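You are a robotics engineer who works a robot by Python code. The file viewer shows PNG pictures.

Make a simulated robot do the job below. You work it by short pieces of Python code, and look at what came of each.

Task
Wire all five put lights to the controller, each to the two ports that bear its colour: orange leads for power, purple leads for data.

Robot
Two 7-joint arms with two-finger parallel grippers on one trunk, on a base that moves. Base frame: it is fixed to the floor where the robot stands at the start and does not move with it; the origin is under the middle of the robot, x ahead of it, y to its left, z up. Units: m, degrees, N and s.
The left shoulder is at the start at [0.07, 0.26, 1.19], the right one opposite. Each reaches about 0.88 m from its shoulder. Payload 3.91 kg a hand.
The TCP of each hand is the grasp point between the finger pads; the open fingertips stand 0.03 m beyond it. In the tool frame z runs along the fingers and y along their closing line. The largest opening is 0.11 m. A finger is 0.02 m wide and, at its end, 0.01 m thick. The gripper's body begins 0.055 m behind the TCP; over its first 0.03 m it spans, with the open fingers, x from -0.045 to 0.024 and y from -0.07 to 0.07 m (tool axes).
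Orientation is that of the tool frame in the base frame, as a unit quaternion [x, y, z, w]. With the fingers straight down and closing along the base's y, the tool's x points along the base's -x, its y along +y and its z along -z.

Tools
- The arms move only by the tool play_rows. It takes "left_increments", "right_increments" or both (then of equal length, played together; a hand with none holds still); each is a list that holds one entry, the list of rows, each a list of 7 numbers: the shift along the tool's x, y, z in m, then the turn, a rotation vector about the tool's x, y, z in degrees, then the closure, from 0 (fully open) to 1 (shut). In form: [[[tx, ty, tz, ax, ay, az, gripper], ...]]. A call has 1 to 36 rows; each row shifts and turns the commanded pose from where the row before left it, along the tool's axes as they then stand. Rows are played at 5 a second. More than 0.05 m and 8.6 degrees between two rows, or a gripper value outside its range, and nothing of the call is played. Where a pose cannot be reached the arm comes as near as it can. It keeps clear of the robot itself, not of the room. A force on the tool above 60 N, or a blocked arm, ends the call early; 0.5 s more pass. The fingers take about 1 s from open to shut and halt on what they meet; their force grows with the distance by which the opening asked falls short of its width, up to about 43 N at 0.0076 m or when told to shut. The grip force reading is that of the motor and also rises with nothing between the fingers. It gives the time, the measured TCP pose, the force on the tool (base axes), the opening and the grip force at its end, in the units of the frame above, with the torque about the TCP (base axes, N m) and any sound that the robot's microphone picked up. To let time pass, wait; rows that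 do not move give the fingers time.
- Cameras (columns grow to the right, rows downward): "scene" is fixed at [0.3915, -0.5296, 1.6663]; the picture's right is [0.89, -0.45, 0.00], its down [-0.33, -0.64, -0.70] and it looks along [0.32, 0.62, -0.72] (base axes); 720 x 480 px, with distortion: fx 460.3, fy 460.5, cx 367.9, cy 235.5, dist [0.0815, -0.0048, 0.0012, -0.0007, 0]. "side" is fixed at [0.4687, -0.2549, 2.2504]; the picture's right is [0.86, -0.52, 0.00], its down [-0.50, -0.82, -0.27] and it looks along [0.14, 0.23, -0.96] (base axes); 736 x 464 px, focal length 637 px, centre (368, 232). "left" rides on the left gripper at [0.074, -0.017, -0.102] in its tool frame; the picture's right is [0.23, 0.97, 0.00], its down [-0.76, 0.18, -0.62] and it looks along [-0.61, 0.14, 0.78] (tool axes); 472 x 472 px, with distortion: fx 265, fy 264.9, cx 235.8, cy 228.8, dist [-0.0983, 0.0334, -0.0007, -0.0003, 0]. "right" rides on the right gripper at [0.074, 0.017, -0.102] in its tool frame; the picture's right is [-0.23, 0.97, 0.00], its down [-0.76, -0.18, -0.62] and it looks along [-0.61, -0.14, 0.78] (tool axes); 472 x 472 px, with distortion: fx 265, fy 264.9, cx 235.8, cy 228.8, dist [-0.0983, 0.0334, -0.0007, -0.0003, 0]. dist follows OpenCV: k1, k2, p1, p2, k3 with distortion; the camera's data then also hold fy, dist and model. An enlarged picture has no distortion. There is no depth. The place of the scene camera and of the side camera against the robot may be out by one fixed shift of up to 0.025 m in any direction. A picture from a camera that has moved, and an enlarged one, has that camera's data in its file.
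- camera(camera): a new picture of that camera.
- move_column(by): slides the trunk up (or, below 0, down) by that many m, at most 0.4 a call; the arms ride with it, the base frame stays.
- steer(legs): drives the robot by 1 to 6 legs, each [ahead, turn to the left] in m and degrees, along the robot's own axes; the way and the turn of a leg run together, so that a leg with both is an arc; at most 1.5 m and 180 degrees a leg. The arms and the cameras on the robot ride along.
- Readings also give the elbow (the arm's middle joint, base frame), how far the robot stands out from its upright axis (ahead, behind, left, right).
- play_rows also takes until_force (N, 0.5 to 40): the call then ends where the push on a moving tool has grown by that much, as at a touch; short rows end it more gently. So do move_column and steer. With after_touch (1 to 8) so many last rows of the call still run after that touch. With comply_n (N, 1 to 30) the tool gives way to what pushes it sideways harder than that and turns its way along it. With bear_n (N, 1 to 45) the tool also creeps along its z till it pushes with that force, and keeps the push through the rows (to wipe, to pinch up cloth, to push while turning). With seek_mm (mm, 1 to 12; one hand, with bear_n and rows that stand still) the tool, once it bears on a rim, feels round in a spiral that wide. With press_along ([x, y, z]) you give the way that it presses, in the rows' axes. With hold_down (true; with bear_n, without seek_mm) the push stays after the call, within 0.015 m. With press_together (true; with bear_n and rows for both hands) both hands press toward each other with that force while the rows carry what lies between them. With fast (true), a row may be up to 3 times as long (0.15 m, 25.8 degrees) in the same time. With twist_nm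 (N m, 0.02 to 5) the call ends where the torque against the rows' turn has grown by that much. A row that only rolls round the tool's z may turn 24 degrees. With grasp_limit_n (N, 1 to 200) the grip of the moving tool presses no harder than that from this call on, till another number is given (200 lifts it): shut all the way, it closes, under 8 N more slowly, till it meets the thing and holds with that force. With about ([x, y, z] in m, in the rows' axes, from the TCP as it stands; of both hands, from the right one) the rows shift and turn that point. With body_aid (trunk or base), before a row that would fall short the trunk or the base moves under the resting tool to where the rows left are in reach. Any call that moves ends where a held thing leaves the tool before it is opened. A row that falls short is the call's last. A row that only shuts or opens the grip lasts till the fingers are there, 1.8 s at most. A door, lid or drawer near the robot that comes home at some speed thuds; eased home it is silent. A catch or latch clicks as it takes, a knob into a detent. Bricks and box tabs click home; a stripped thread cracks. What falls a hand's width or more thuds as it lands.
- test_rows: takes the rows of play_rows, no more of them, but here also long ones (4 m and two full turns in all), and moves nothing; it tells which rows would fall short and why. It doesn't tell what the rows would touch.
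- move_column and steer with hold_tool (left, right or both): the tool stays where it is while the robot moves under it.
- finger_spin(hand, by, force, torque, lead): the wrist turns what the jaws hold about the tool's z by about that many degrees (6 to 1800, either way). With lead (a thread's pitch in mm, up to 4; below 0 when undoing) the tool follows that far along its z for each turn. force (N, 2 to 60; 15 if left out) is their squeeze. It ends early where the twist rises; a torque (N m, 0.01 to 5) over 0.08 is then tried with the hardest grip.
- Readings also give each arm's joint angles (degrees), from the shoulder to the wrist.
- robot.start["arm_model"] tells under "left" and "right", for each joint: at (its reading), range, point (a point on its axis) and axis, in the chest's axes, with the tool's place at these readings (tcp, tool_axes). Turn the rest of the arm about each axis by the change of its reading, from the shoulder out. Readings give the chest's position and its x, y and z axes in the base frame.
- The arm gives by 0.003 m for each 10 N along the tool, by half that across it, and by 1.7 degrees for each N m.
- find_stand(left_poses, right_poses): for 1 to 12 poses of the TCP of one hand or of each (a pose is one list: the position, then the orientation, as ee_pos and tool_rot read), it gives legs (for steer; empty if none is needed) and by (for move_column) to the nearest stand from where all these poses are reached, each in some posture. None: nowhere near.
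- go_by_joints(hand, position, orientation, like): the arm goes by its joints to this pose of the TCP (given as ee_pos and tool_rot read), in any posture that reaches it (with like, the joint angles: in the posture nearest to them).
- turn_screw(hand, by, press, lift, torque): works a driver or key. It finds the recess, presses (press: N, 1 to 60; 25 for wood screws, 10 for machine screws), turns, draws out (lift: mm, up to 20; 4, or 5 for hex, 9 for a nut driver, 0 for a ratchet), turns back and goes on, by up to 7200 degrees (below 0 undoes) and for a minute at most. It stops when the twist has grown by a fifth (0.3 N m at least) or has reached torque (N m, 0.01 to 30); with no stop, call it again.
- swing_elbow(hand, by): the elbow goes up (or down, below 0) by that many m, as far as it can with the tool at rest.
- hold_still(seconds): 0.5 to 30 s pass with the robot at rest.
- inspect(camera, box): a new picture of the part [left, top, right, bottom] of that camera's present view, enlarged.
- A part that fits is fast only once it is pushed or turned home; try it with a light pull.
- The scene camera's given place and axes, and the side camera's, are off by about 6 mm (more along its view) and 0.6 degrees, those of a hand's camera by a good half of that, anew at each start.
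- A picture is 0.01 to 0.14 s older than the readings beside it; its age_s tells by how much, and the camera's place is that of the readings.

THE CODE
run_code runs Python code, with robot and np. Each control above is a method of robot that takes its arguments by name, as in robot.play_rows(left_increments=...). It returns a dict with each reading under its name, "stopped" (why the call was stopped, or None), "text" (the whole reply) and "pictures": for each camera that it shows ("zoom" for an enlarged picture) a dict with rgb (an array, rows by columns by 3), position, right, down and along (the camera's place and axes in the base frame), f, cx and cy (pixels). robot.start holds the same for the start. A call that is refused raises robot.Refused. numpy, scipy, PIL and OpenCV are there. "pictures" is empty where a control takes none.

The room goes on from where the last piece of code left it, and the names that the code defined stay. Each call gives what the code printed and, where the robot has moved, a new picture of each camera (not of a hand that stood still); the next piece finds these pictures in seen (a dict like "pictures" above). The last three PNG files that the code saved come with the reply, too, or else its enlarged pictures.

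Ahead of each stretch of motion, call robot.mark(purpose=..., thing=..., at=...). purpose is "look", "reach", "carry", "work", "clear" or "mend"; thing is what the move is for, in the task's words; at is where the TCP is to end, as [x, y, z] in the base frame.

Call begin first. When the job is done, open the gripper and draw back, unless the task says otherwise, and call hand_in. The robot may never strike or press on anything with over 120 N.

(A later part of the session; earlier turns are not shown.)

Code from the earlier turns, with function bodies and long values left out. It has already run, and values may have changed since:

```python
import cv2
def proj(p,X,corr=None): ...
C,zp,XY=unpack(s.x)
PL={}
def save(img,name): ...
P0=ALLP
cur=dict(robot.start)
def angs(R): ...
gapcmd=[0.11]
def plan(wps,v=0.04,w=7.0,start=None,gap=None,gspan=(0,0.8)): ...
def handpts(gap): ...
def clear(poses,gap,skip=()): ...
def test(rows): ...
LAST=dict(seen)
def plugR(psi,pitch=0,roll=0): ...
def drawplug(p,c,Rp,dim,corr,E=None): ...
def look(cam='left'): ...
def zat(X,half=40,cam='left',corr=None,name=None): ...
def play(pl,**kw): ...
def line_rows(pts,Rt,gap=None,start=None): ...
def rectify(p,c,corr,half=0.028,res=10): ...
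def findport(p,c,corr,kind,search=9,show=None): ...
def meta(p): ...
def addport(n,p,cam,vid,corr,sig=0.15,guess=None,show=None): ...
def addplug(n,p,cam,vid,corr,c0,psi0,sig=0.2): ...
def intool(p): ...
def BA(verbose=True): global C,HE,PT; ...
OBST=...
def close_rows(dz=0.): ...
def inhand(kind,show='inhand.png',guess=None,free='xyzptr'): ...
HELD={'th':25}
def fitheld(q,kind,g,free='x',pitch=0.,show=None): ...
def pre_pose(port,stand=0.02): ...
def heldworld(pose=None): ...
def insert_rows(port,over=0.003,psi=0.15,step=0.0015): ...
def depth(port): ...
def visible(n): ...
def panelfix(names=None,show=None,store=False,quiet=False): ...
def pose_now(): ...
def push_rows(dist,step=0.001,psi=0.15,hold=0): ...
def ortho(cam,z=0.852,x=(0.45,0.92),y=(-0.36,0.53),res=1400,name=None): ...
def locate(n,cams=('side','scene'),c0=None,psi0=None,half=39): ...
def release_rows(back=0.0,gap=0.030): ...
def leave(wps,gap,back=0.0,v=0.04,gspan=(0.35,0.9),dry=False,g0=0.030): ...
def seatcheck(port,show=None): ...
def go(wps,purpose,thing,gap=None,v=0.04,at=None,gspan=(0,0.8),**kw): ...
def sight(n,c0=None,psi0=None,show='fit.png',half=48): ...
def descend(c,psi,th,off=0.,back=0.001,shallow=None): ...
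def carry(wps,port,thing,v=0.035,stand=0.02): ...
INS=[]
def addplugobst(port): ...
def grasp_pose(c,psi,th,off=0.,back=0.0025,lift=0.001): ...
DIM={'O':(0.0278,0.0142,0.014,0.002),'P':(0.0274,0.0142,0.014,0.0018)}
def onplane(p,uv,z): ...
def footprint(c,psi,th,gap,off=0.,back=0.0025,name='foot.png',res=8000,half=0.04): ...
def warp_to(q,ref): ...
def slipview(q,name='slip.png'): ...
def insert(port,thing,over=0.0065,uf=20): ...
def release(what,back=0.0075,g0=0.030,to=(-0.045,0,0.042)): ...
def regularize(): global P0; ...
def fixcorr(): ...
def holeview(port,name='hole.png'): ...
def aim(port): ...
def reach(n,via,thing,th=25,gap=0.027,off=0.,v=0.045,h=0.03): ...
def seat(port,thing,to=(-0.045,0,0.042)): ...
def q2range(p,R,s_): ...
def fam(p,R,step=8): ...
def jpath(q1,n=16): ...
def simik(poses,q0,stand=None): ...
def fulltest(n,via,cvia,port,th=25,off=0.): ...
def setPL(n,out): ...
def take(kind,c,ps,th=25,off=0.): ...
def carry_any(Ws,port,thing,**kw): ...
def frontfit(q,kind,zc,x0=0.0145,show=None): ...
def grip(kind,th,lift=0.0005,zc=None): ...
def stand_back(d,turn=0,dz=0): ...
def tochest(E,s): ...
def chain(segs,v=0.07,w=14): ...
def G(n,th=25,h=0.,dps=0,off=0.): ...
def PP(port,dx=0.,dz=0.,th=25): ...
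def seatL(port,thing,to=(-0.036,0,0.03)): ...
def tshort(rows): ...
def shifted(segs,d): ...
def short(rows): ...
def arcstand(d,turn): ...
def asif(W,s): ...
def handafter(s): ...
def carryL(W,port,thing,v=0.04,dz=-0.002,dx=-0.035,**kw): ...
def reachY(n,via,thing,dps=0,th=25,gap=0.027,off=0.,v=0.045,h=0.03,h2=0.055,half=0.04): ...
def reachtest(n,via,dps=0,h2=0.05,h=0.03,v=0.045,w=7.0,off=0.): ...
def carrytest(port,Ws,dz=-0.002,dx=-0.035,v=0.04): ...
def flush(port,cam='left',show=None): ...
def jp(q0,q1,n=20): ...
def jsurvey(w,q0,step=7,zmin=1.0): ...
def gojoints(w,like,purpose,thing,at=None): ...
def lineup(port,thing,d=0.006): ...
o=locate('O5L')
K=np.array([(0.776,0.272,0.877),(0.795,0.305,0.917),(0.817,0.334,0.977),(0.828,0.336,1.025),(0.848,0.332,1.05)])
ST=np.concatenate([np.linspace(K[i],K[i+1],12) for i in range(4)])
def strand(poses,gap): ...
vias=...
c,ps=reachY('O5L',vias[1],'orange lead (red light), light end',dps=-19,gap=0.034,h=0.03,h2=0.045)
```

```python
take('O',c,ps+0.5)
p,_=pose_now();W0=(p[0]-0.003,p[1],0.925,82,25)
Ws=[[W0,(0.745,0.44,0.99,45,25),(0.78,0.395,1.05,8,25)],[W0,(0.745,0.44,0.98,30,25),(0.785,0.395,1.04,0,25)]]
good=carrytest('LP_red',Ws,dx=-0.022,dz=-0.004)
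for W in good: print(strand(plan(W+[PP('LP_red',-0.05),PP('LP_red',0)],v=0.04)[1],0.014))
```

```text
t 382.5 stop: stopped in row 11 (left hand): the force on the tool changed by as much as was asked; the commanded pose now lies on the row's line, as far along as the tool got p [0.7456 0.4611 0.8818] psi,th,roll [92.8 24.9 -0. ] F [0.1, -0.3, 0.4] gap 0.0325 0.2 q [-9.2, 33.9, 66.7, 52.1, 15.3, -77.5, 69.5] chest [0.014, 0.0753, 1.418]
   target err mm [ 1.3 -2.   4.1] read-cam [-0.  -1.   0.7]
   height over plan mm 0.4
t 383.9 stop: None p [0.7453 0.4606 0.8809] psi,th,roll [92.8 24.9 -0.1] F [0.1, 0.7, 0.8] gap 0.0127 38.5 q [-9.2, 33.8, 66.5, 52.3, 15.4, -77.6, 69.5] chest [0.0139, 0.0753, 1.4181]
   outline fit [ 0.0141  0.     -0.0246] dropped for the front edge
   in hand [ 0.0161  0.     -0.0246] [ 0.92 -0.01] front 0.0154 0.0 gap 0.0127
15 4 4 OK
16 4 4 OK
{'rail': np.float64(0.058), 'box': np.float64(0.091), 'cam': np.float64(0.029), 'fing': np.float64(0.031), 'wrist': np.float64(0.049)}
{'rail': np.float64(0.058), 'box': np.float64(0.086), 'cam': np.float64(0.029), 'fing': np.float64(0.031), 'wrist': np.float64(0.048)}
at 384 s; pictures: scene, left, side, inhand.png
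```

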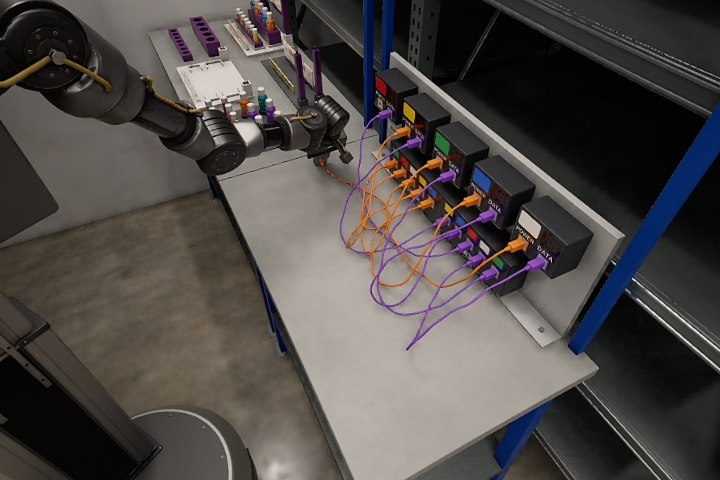

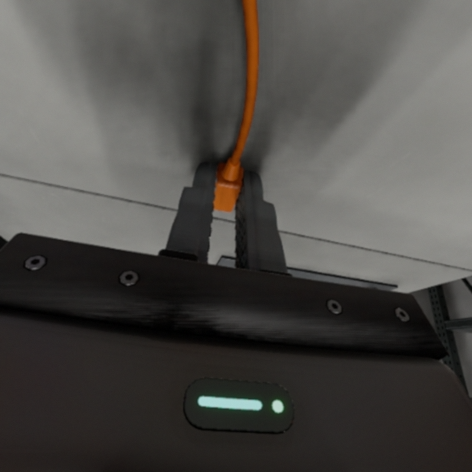

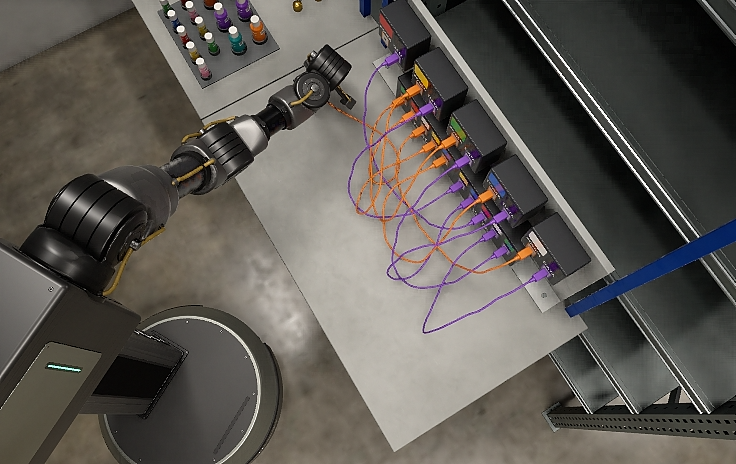

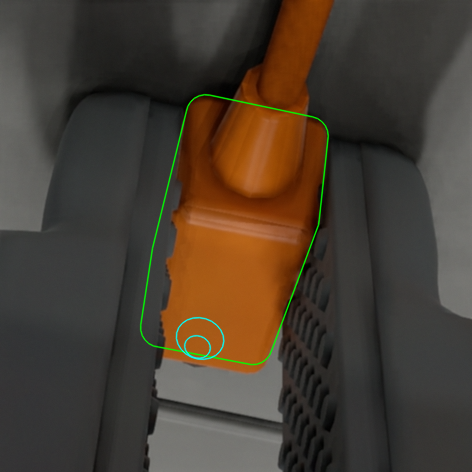

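```python
HELD['c']=np.array([0.0144,0,-0.0241])
r=carryL(good[0],'LP_red','orange lead (red light), light end',dx=-0.022,dz=-0.004);print(cur['left_elbow'])
ortho('scene',name='map.png')
```

```text
rows 15 [('fing-LD_red', 0.0257), ('fing-lights', 0.0348), ('box-lights', 0.0496)]
t 387.4 stop: None p [0.8299 0.3838 1.0749] psi,th,roll [ 0.3 25.2 -0.2] F [-0.2, -0.4, -0.9] gap 0.0127 39.1 q [13.8, 37.2, 101.6, 80.4, -35.1, -96.7, -8.2] chest [0.014, 0.0756, 1.4181]
   target err mm [-1.1  1.1  1.2] read-cam [-0.7  0.6  0.7]
   refit (array([ 0.015 ,  0.    , -0.0241]), np.float64(0.0), array([0.02, 0.32])) (np.float64(0.014467478608265437), np.float64(7.986924102340356e-05)) held [ 0.0144  0.     -0.0241]
   fix ['LD_red', 'LP_yellow', 'CP_red', 'CP_white'] dTCP mm [-0.12  1.91  0.19] rot [-0.03 -0.02  0.15] res [ 0.4 -0.3  0.2 -0.2 -0.1  0.  -0.1  0.1]
   tip - port mm [-20.43   2.56   0.79] F [-0.2, -0.4, -0.9] T [0.0, -0.01, 0.01]
[0.5233, 0.2138, 1.1435]
at 387 s; pictures: scene, left, side, slip.png, map.png
```

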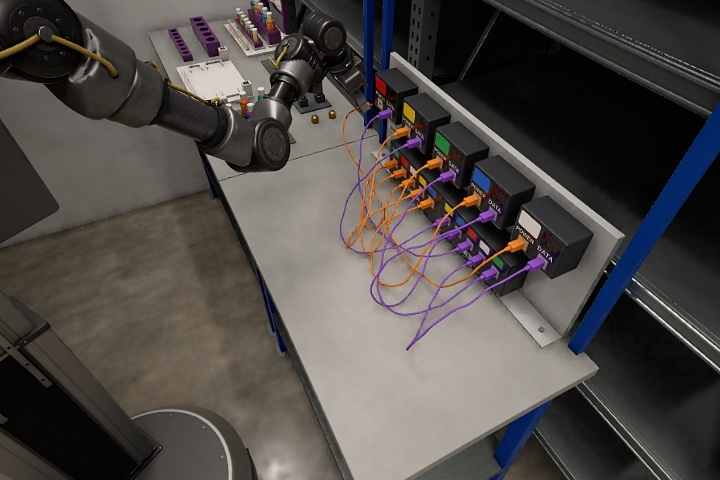

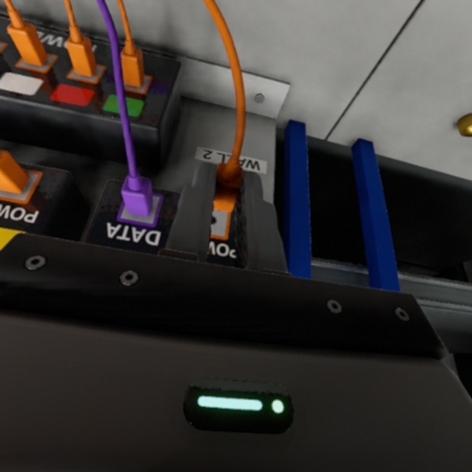

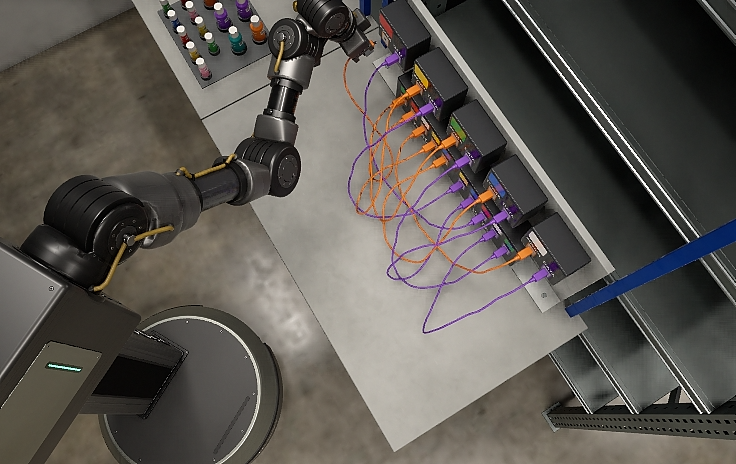

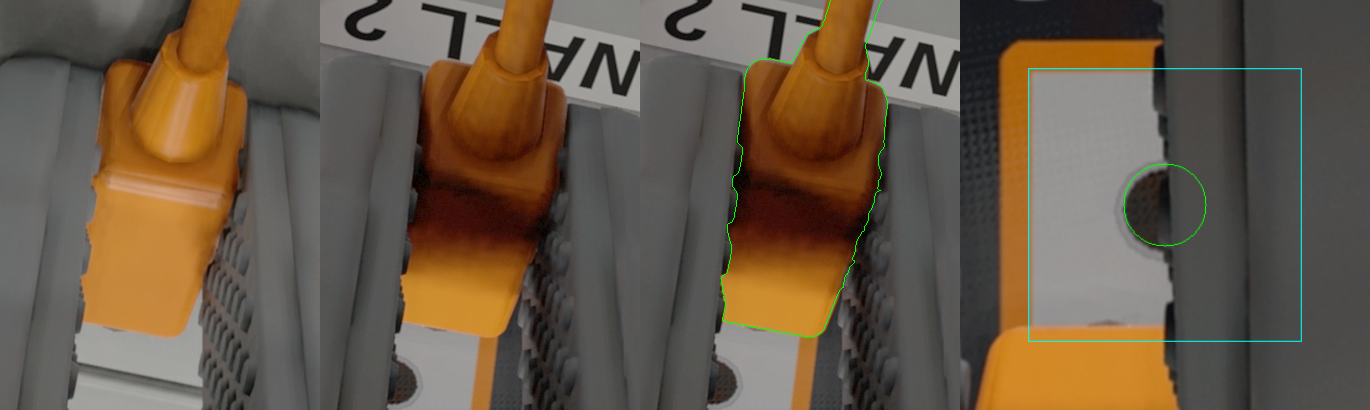

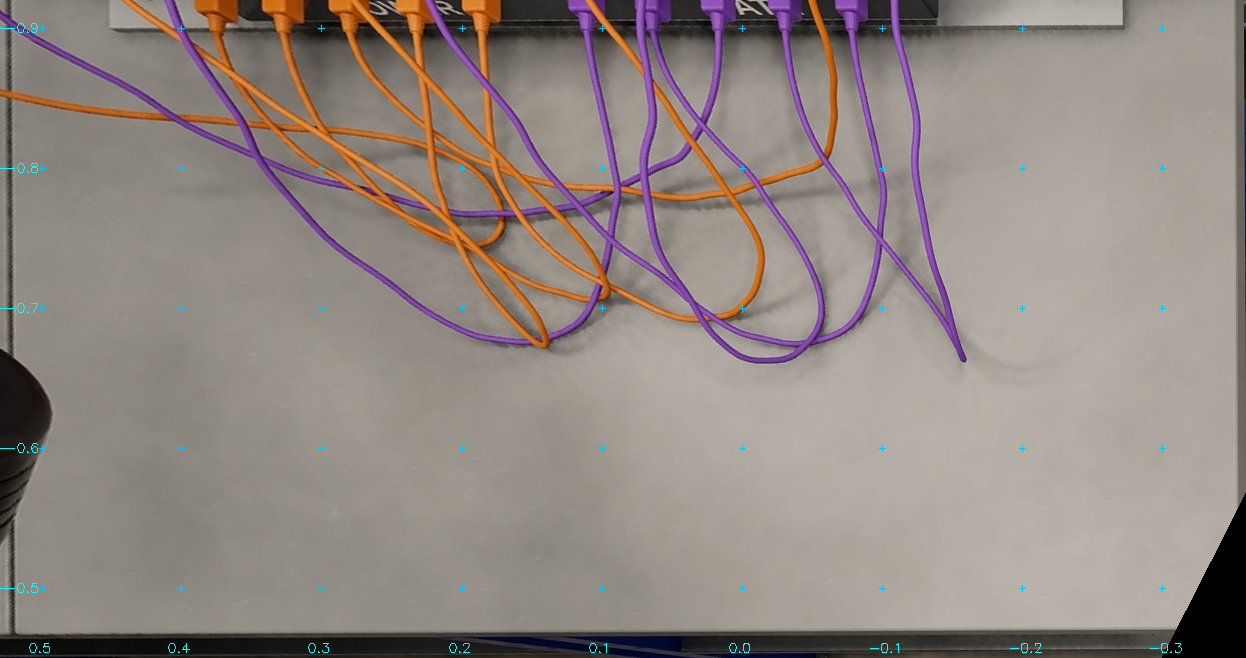

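```python
HELD['c'][0]=0.0147
P0['LP_red']=P0['LP_red']+[0,-0.0002,-0.0002]
lineup('LP_red','orange lead (red light), light end',d=0.009)
h=holeview('LP_red','hole.png')
```

```text
t 388.3 stop: None p [0.8403 0.3815 1.0736] psi,th,roll [-0.2 24.7  0.1] F [-0.7, -0.1, -0.7] gap 0.0127 38.8 q [12.9, 38.3, 99.6, 77.6, -34.2, -95.2, -7.2] chest [0.0141, 0.0752, 1.4181]
   target err mm [-1.3 -1.2  0.3] read-cam [ 0.8 -0.2 -0.8]
   fix ['LD_red', 'CP_red', 'CP_white'] dTCP mm [ 1.83  0.07 -1.41] rot [-0.07 -0.06  0.09] res [ 0.8 -0.6 -0.6  0.2  0.4 -0.1]
   tip - port mm [-9.4  -0.8  -0.59] F [-0.7, -0.1, -0.7] T [0.0, 0.02, 0.01]
at 388 s; pictures: scene, left, side, hole.png
```

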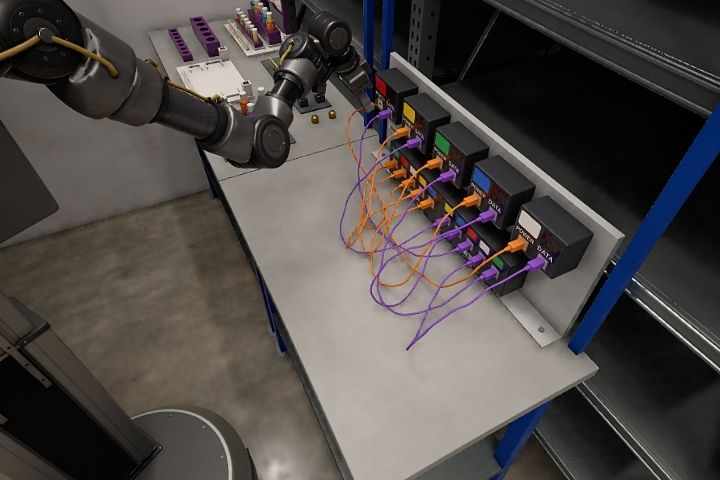

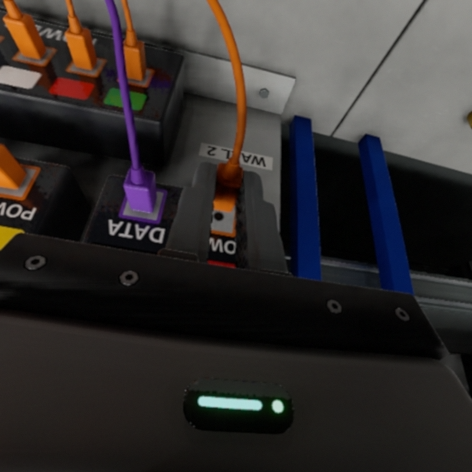

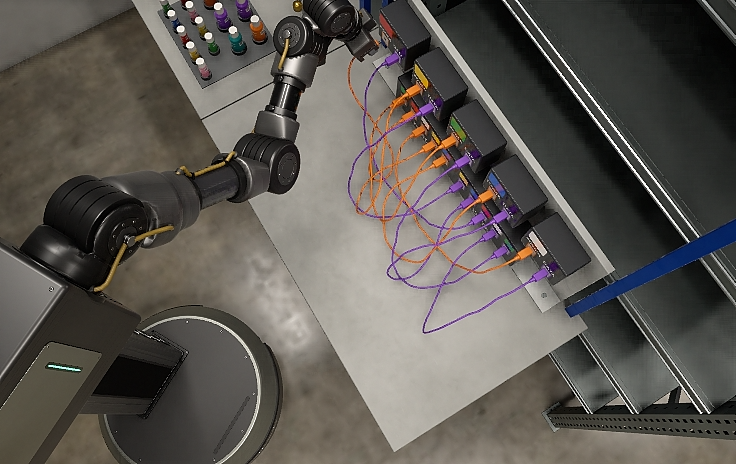

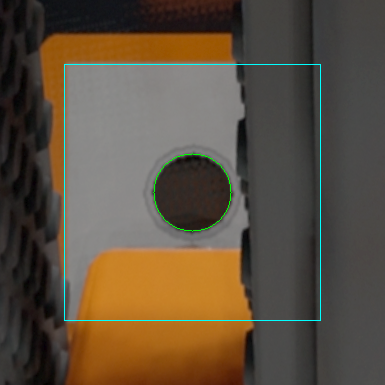

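```python
P0['LP_red']=P0['LP_red']+[0,0,-0.0001]
r=insert('LP_red','orange lead (red light), light end');print(INS[-1])
```

```text
t 390.8 stop: None p [0.859  0.382  1.0738] psi,th,roll [ 0.2 24.5 -0.1] F [-13.0, 0.7, -2.5] gap 0.0126 38.3 q [11.4, 40.9, 96.6, 72.0, -31.8, -92.2, -5.4] chest [0.0111, 0.0756, 1.4194]
   | heard: snap
   target err mm [-5.6 -0.7  0.6] read-cam [-0.3  0.1 -0.4]
   tip - port mm [ 9.3   0.12 -0.14] F [-13.0, 0.7, -2.5] T [0.04, 0.34, 0.02]
('LP_red', array([ 0.0093,  0.0001, -0.0001]), [-13.0, 0.7, -2.5], True)
at 391 s; pictures: scene, left, side, slip.png
```

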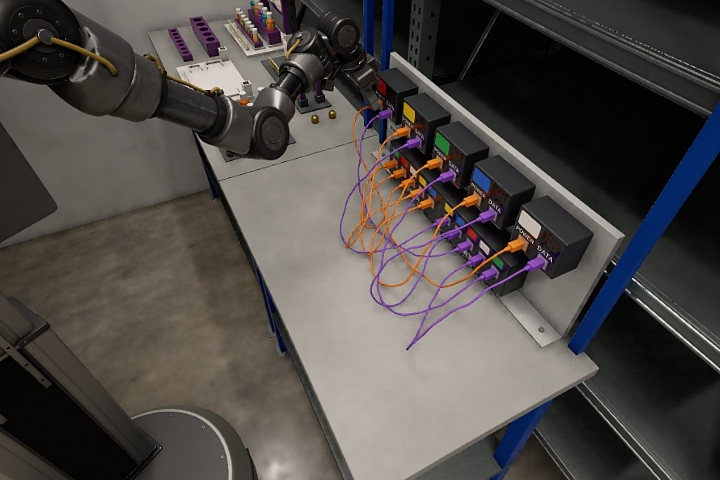

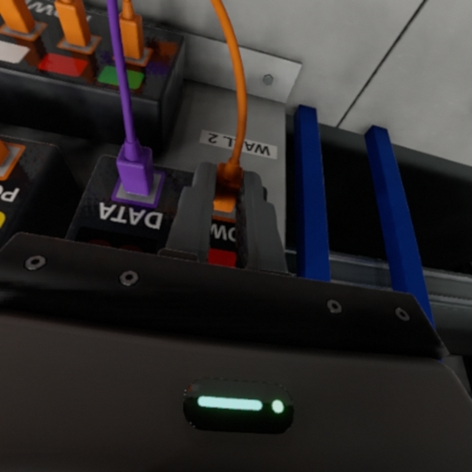

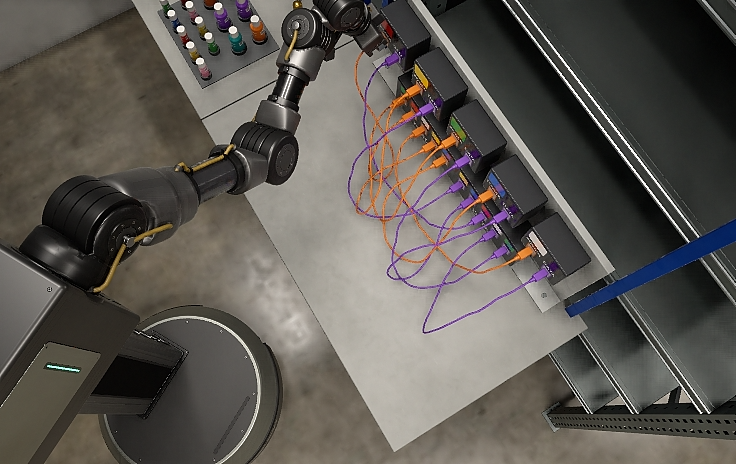

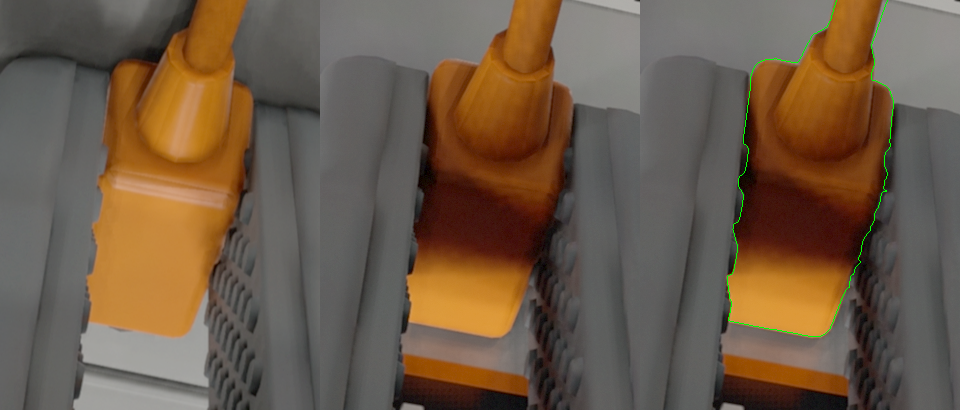

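```python
rows,_,_=release_rows(0.0075,0.027);p,R=pose_now();p=p-[0.002,0,0];a=angs(R);gapcmd[0]=0.027;ok=None
for end in ([(0.77,0.42,1.10,15,25),(0.66,0.44,1.06,30,25)],[(0.78,0.42,1.095,20,25),(0.68,0.44,1.04,40,25)]):
    pl=plan([(p[0]-0.012,p[1],p[2]+0.017,a[0],a[1]),(p[0]-0.04,p[1]+0.003,p[2]+0.032,3,25)]+end,start=(p,R),v=0.032,gap=0.11,gspan=(0.4,1.0))
    t=short(rows+pl[0]);print(t,len(pl[0]),clear(pl[1][3:],0.06),[q_[0].round(3) for q_ in pl[1][:4]])
    if t=='OK': ok=pl;break
assert ok
robot.mark(purpose='clear',thing='orange lead (red light), light end',at=[float(x) for x in pl[1][-1][0]]);r=play((rows+pl[0],pl[1],0.11));addplugobst('LP_red')
ortho('side',name='map.png')
```

```text
row 10, 11, 12, 13 (row 10: the arm would meet the robot's body; short by 0.01 m and 1.0 degrees 9 [('fing-LD_red', 0.0638), ('fing-lights', 0.0847), ('box-lights', 0.1067), ('rail-lights', 0.1099)] [array([0.848, 0.383, 1.086]), array([0.824, 0.386, 1.101]), array([0.798, 0.4  , 1.103]), array([0.773, 0.413, 1.098])]
OK 9 [('fing-LD_red', 0.0527), ('fing-lights', 0.0701), ('box-lights', 0.0929), ('rail-lights', 0.094)] [array([0.848, 0.383, 1.086]), array([0.823, 0.386, 1.101]), array([0.803, 0.399, 1.101]), array([0.785, 0.411, 1.095])]
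t 395.3 stop: None p [0.6781 0.4402 1.0371] psi,th,roll [39.7 25.8 -0. ] F [0.3, -0.7, -0.5] gap 0.11 0.1 q [-7.1, 17.1, 89.9, 105.2, 16.1, -97.4, -3.4] chest [0.0137, 0.0756, 1.4203]
   target err mm [-1.9  0.2 -2.9] read-cam [-1.  -0.7 -0.7]
at 395 s; pictures: scene, left, side, map.png
```

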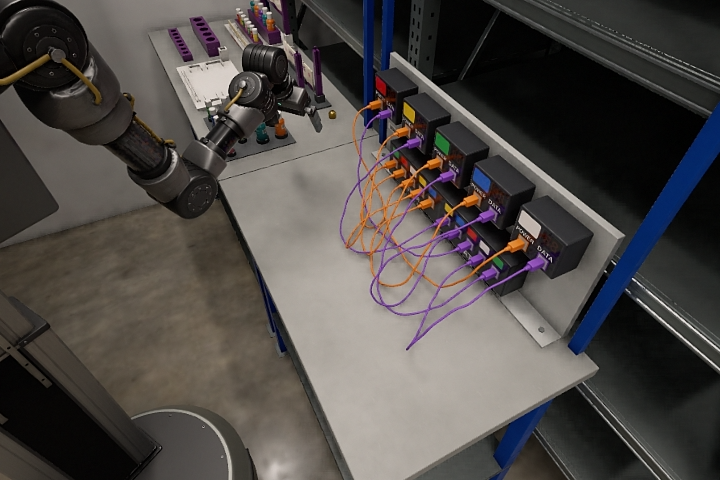

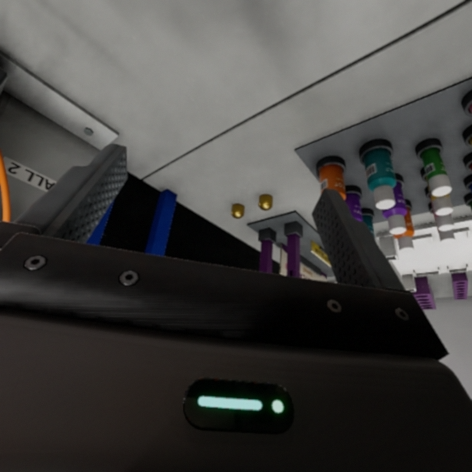

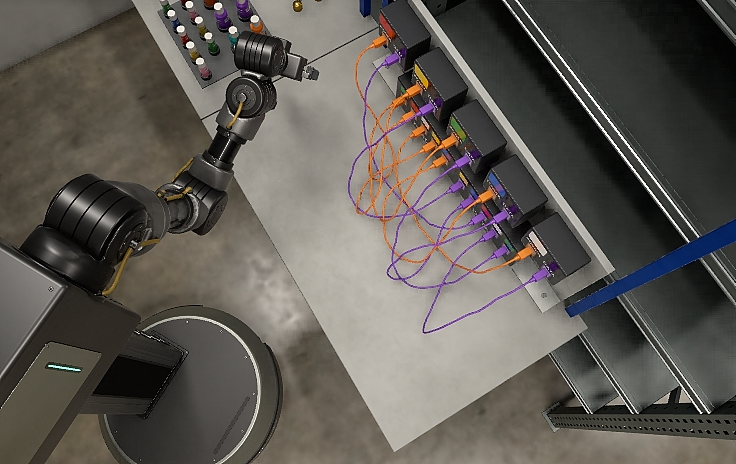

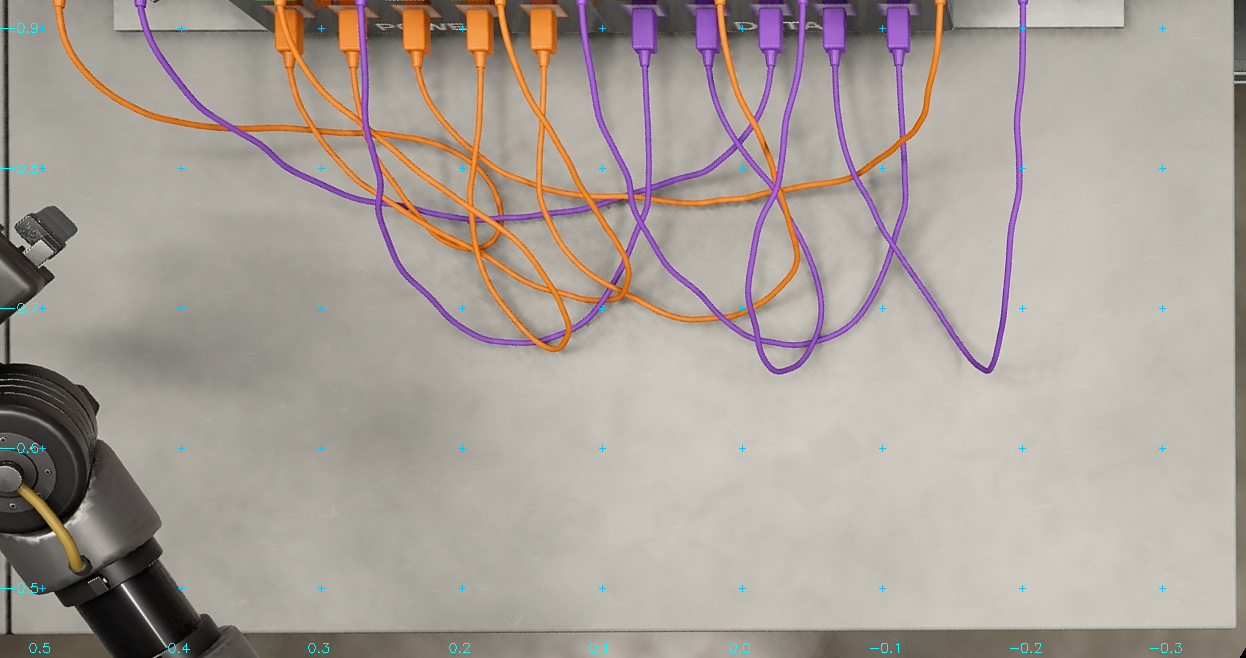

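```python
look('side');look('scene')
def tile(cam,names):
    T=[]
    for n in names:
        k='O' if n[1]=='P' else 'P';L=DIM[k][0];c0=P0[n]-[L/2,0,0];p=zat(c0,39,cam,C[cam]);im=drawplug(p,c0,plugR(0,0,0),DIM[k],C[cam]);u,v=proj(p,c0,C[cam]);u,v=int(u),int(v)
        im=np.pad(im,((120,120),(120,120),(0,0)));t=im[v+120-85:v+120+75,u+120-80:u+120+90].copy();t=cv2.resize(t,None,fx=1.6,fy=1.6,interpolation=cv2.INTER_CUBIC);cv2.putText(t,n,(4,16),0,0.55,(0,255,255),1);T.append(t)
    return np.hstack(T)
cols=['red','yellow','green','blue','white']
save(np.vstack([tile('scene',[a+'_'+c_ for c_ in cols]) for a in ('LP','LD','CP','CD')]),'a.png')
save(np.vstack([tile('side',[a+'_'+c_ for c_ in cols]) for a in ('LP','LD','CP','CD')]),'b.png')
p=zat((0.80,0.08,0.95),150,'scene',C['scene']);save(cv2.resize(p['rgb'],None,fx=2,fy=2,interpolation=cv2.INTER_CUBIC),'c.png')
```

```text
at 395 s; pictures: a.png, b.png, c.png
```

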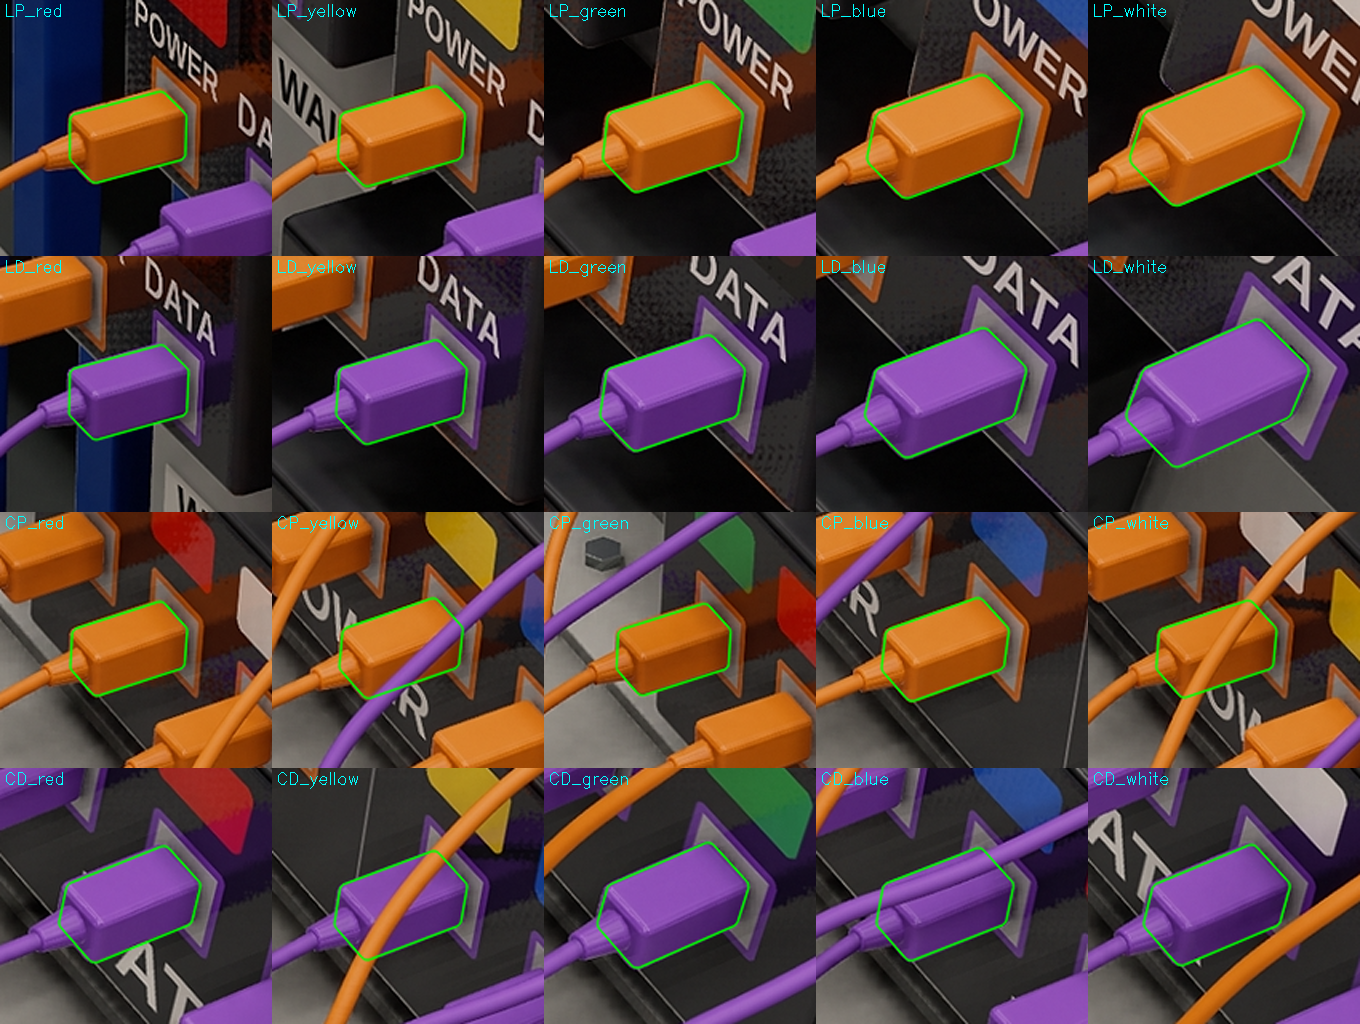

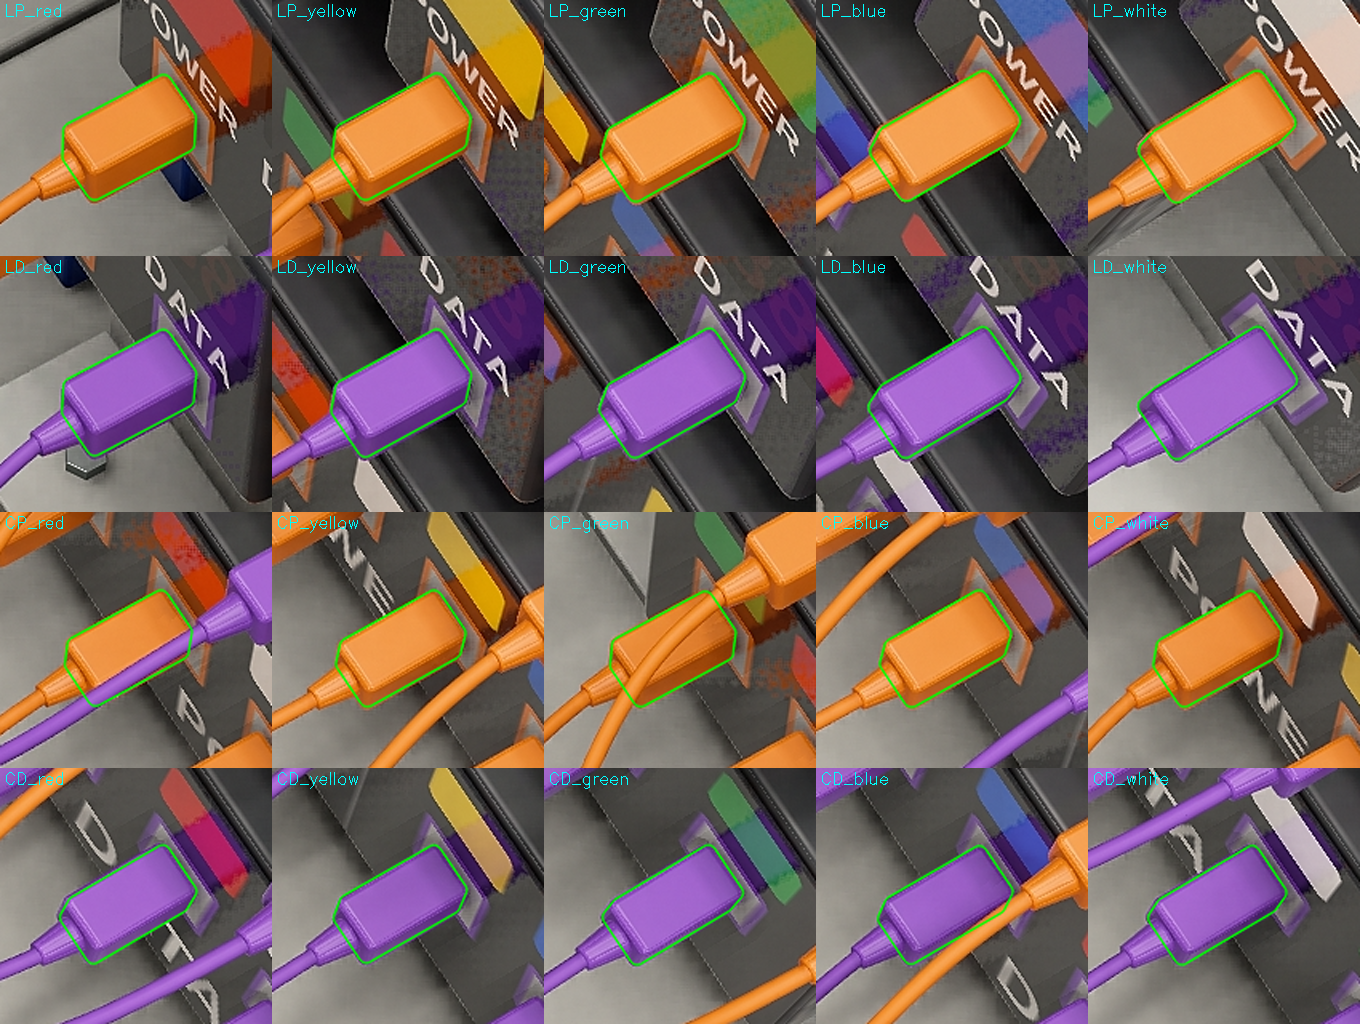

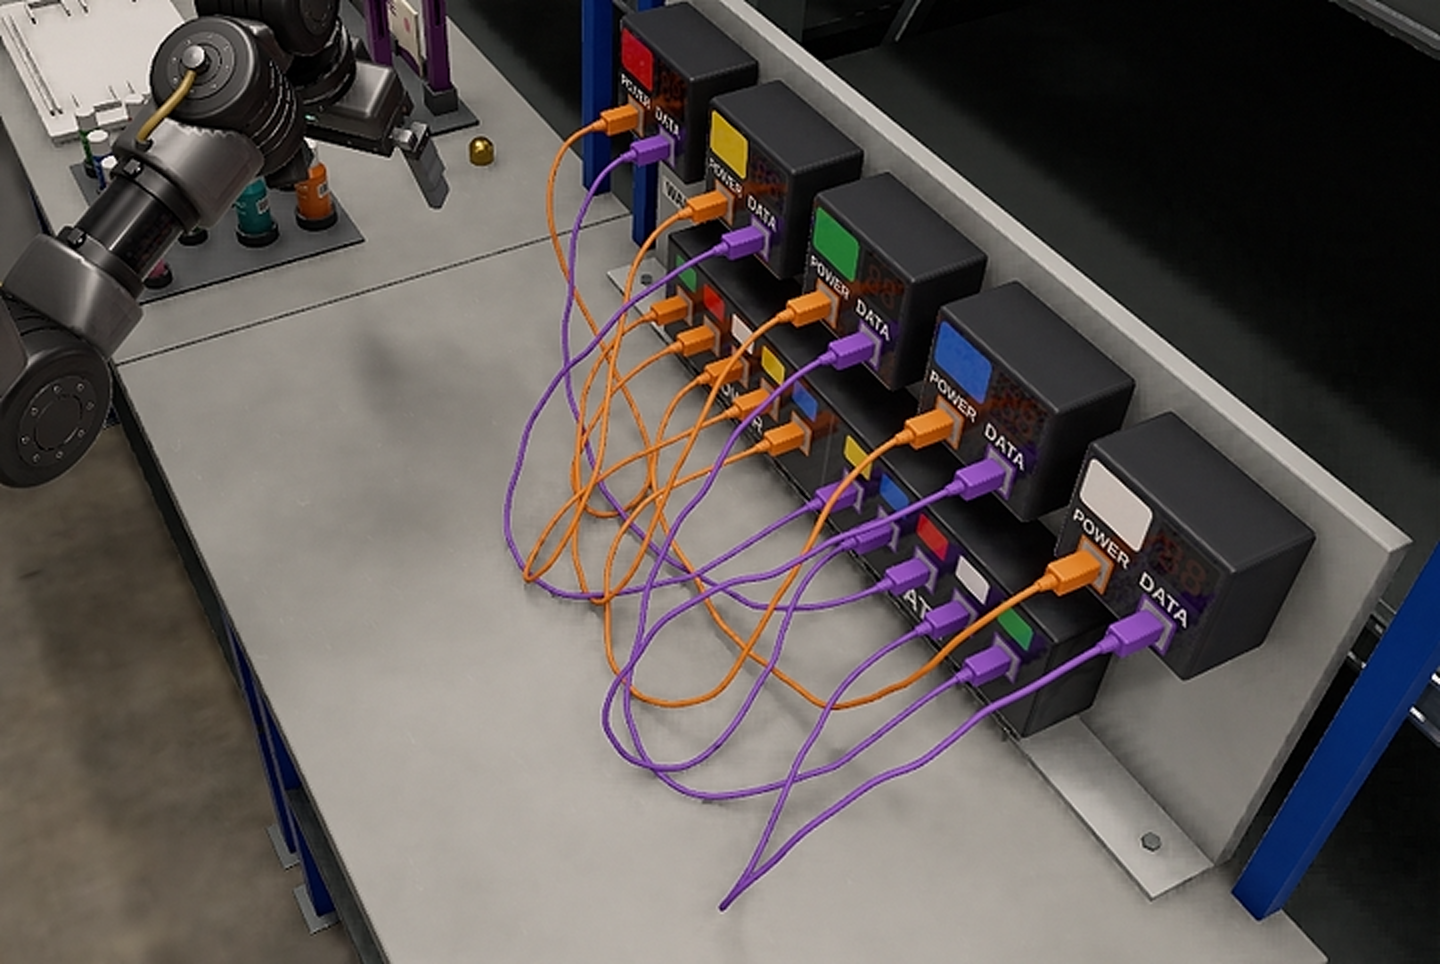

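```python
p=zat((0.79,0.19,0.92),85,'side',C['side']);save(cv2.resize(p['rgb'],None,fx=2,fy=2,interpolation=cv2.INTER_CUBIC),'a.png')
a=robot.start['pictures'];S=np.hstack([a['side']['rgb'][0:130,130:400],LAST['side']['rgb'][0:130,130:400]]);T=np.hstack([a['scene']['rgb'][0:180,130:400],LAST['scene']['rgb'][0:180,130:400]])
save(cv2.resize(np.vstack([S,T]),None,fx=2.5,fy=2.5,interpolation=cv2.INTER_CUBIC),'b.png')
print(cur['left_finger_gap'],cur.get('right_finger_gap'),cur['left_force'],[ (i[0],i[3]) for i in INS])
```

```text
0.11 0.1102 [0.3, -0.7, -0.5] [('CP_white', True), ('CP_green', True), ('CD_red', True), ('CD_green', True), ('CD_white', True), ('CD_blue', True), ('CD_yellow', True), ('CP_yellow', True), ('CP_blue', True), ('LD_red', True), ('LP_white', True), ('LP_blue', True), ('LP_yellow', True), ('LD_yellow', True), ('LD_blue', True), ('LP_green', True), ('LD_white', True), ('LD_green', True), ('LP_red', True)]
at 395 s; pictures: a.png, b.png
```

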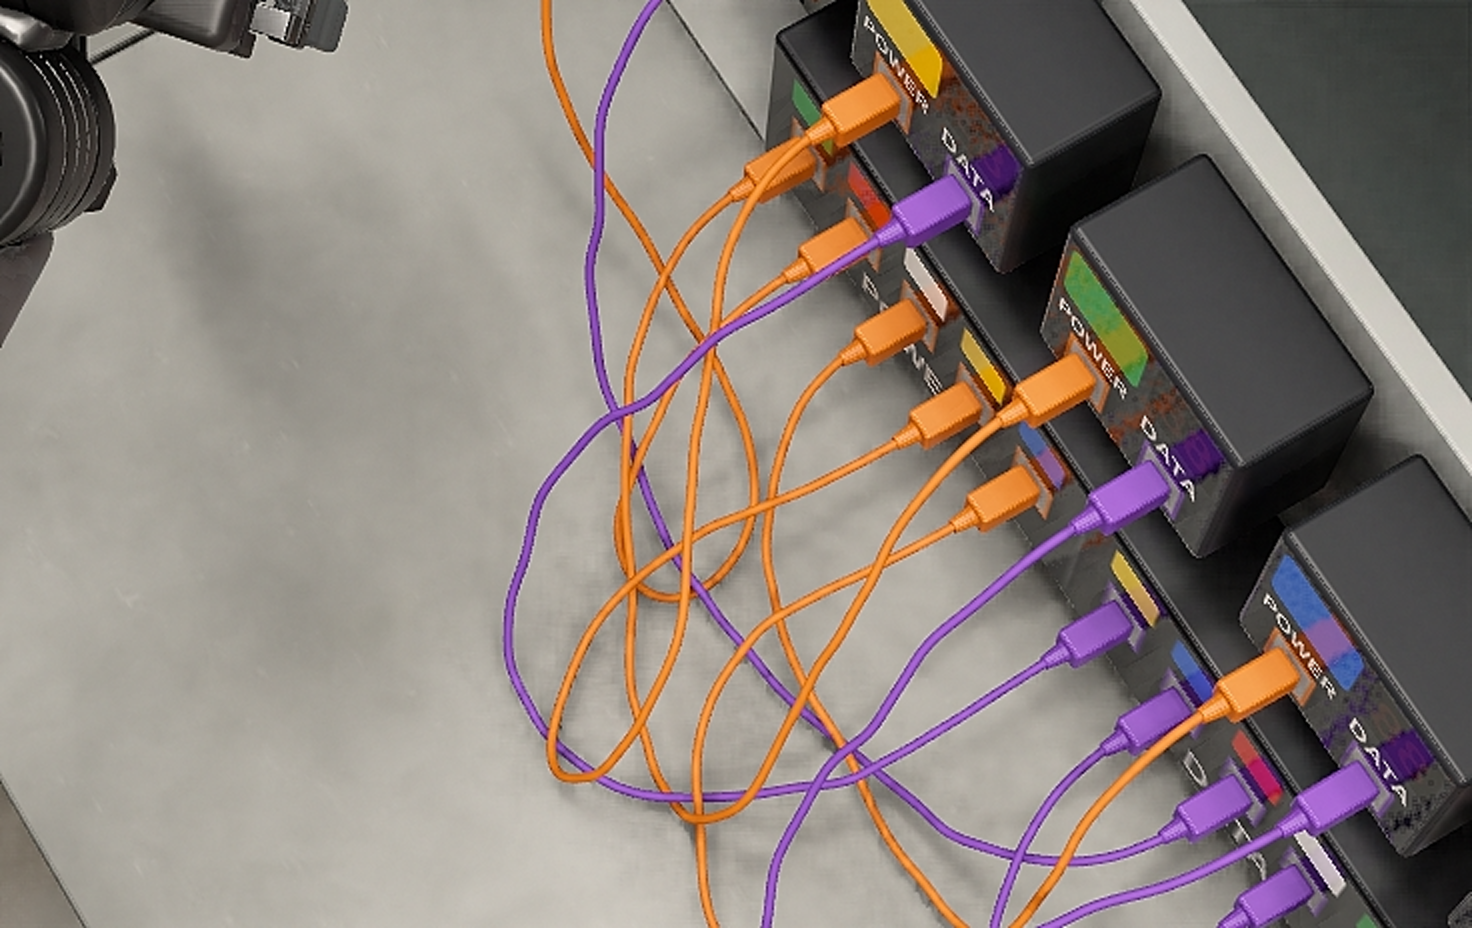

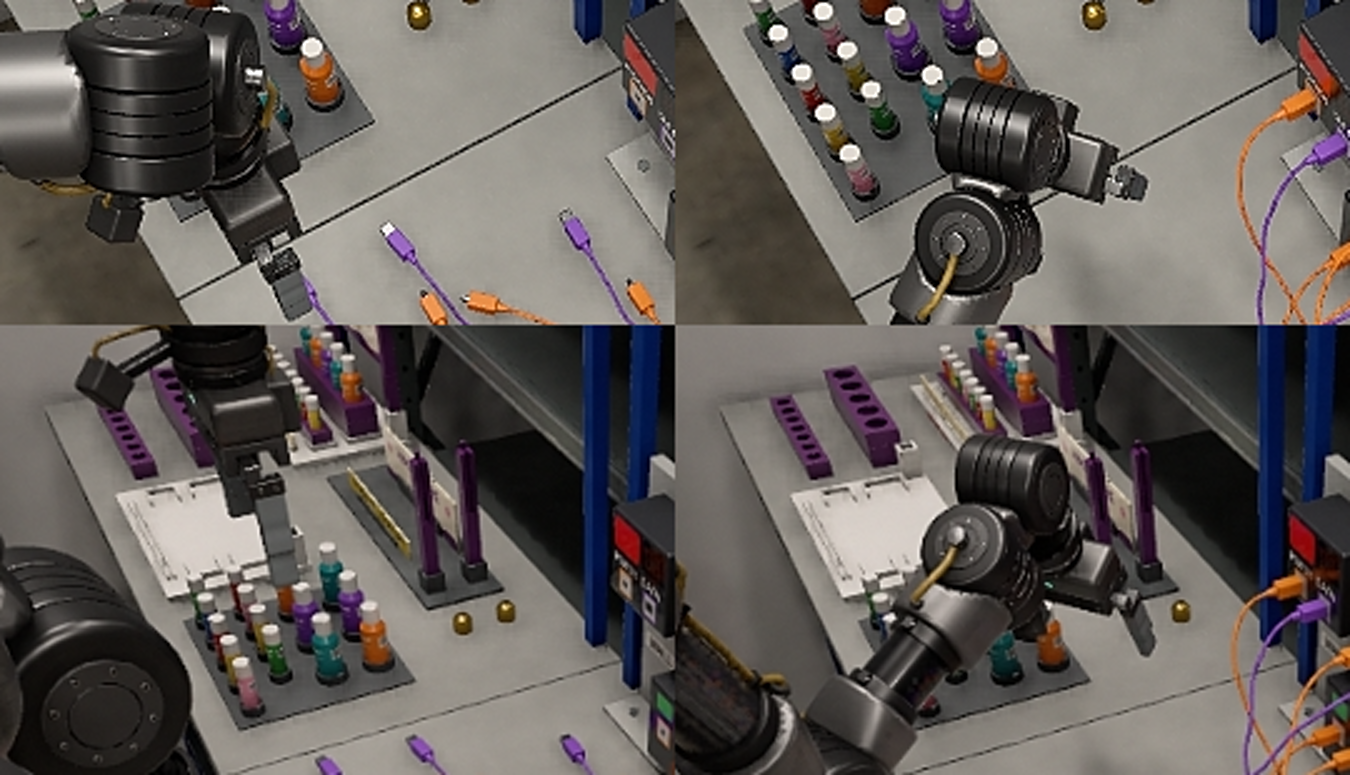

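Request:
hand_in()

```text
Handed in.
```

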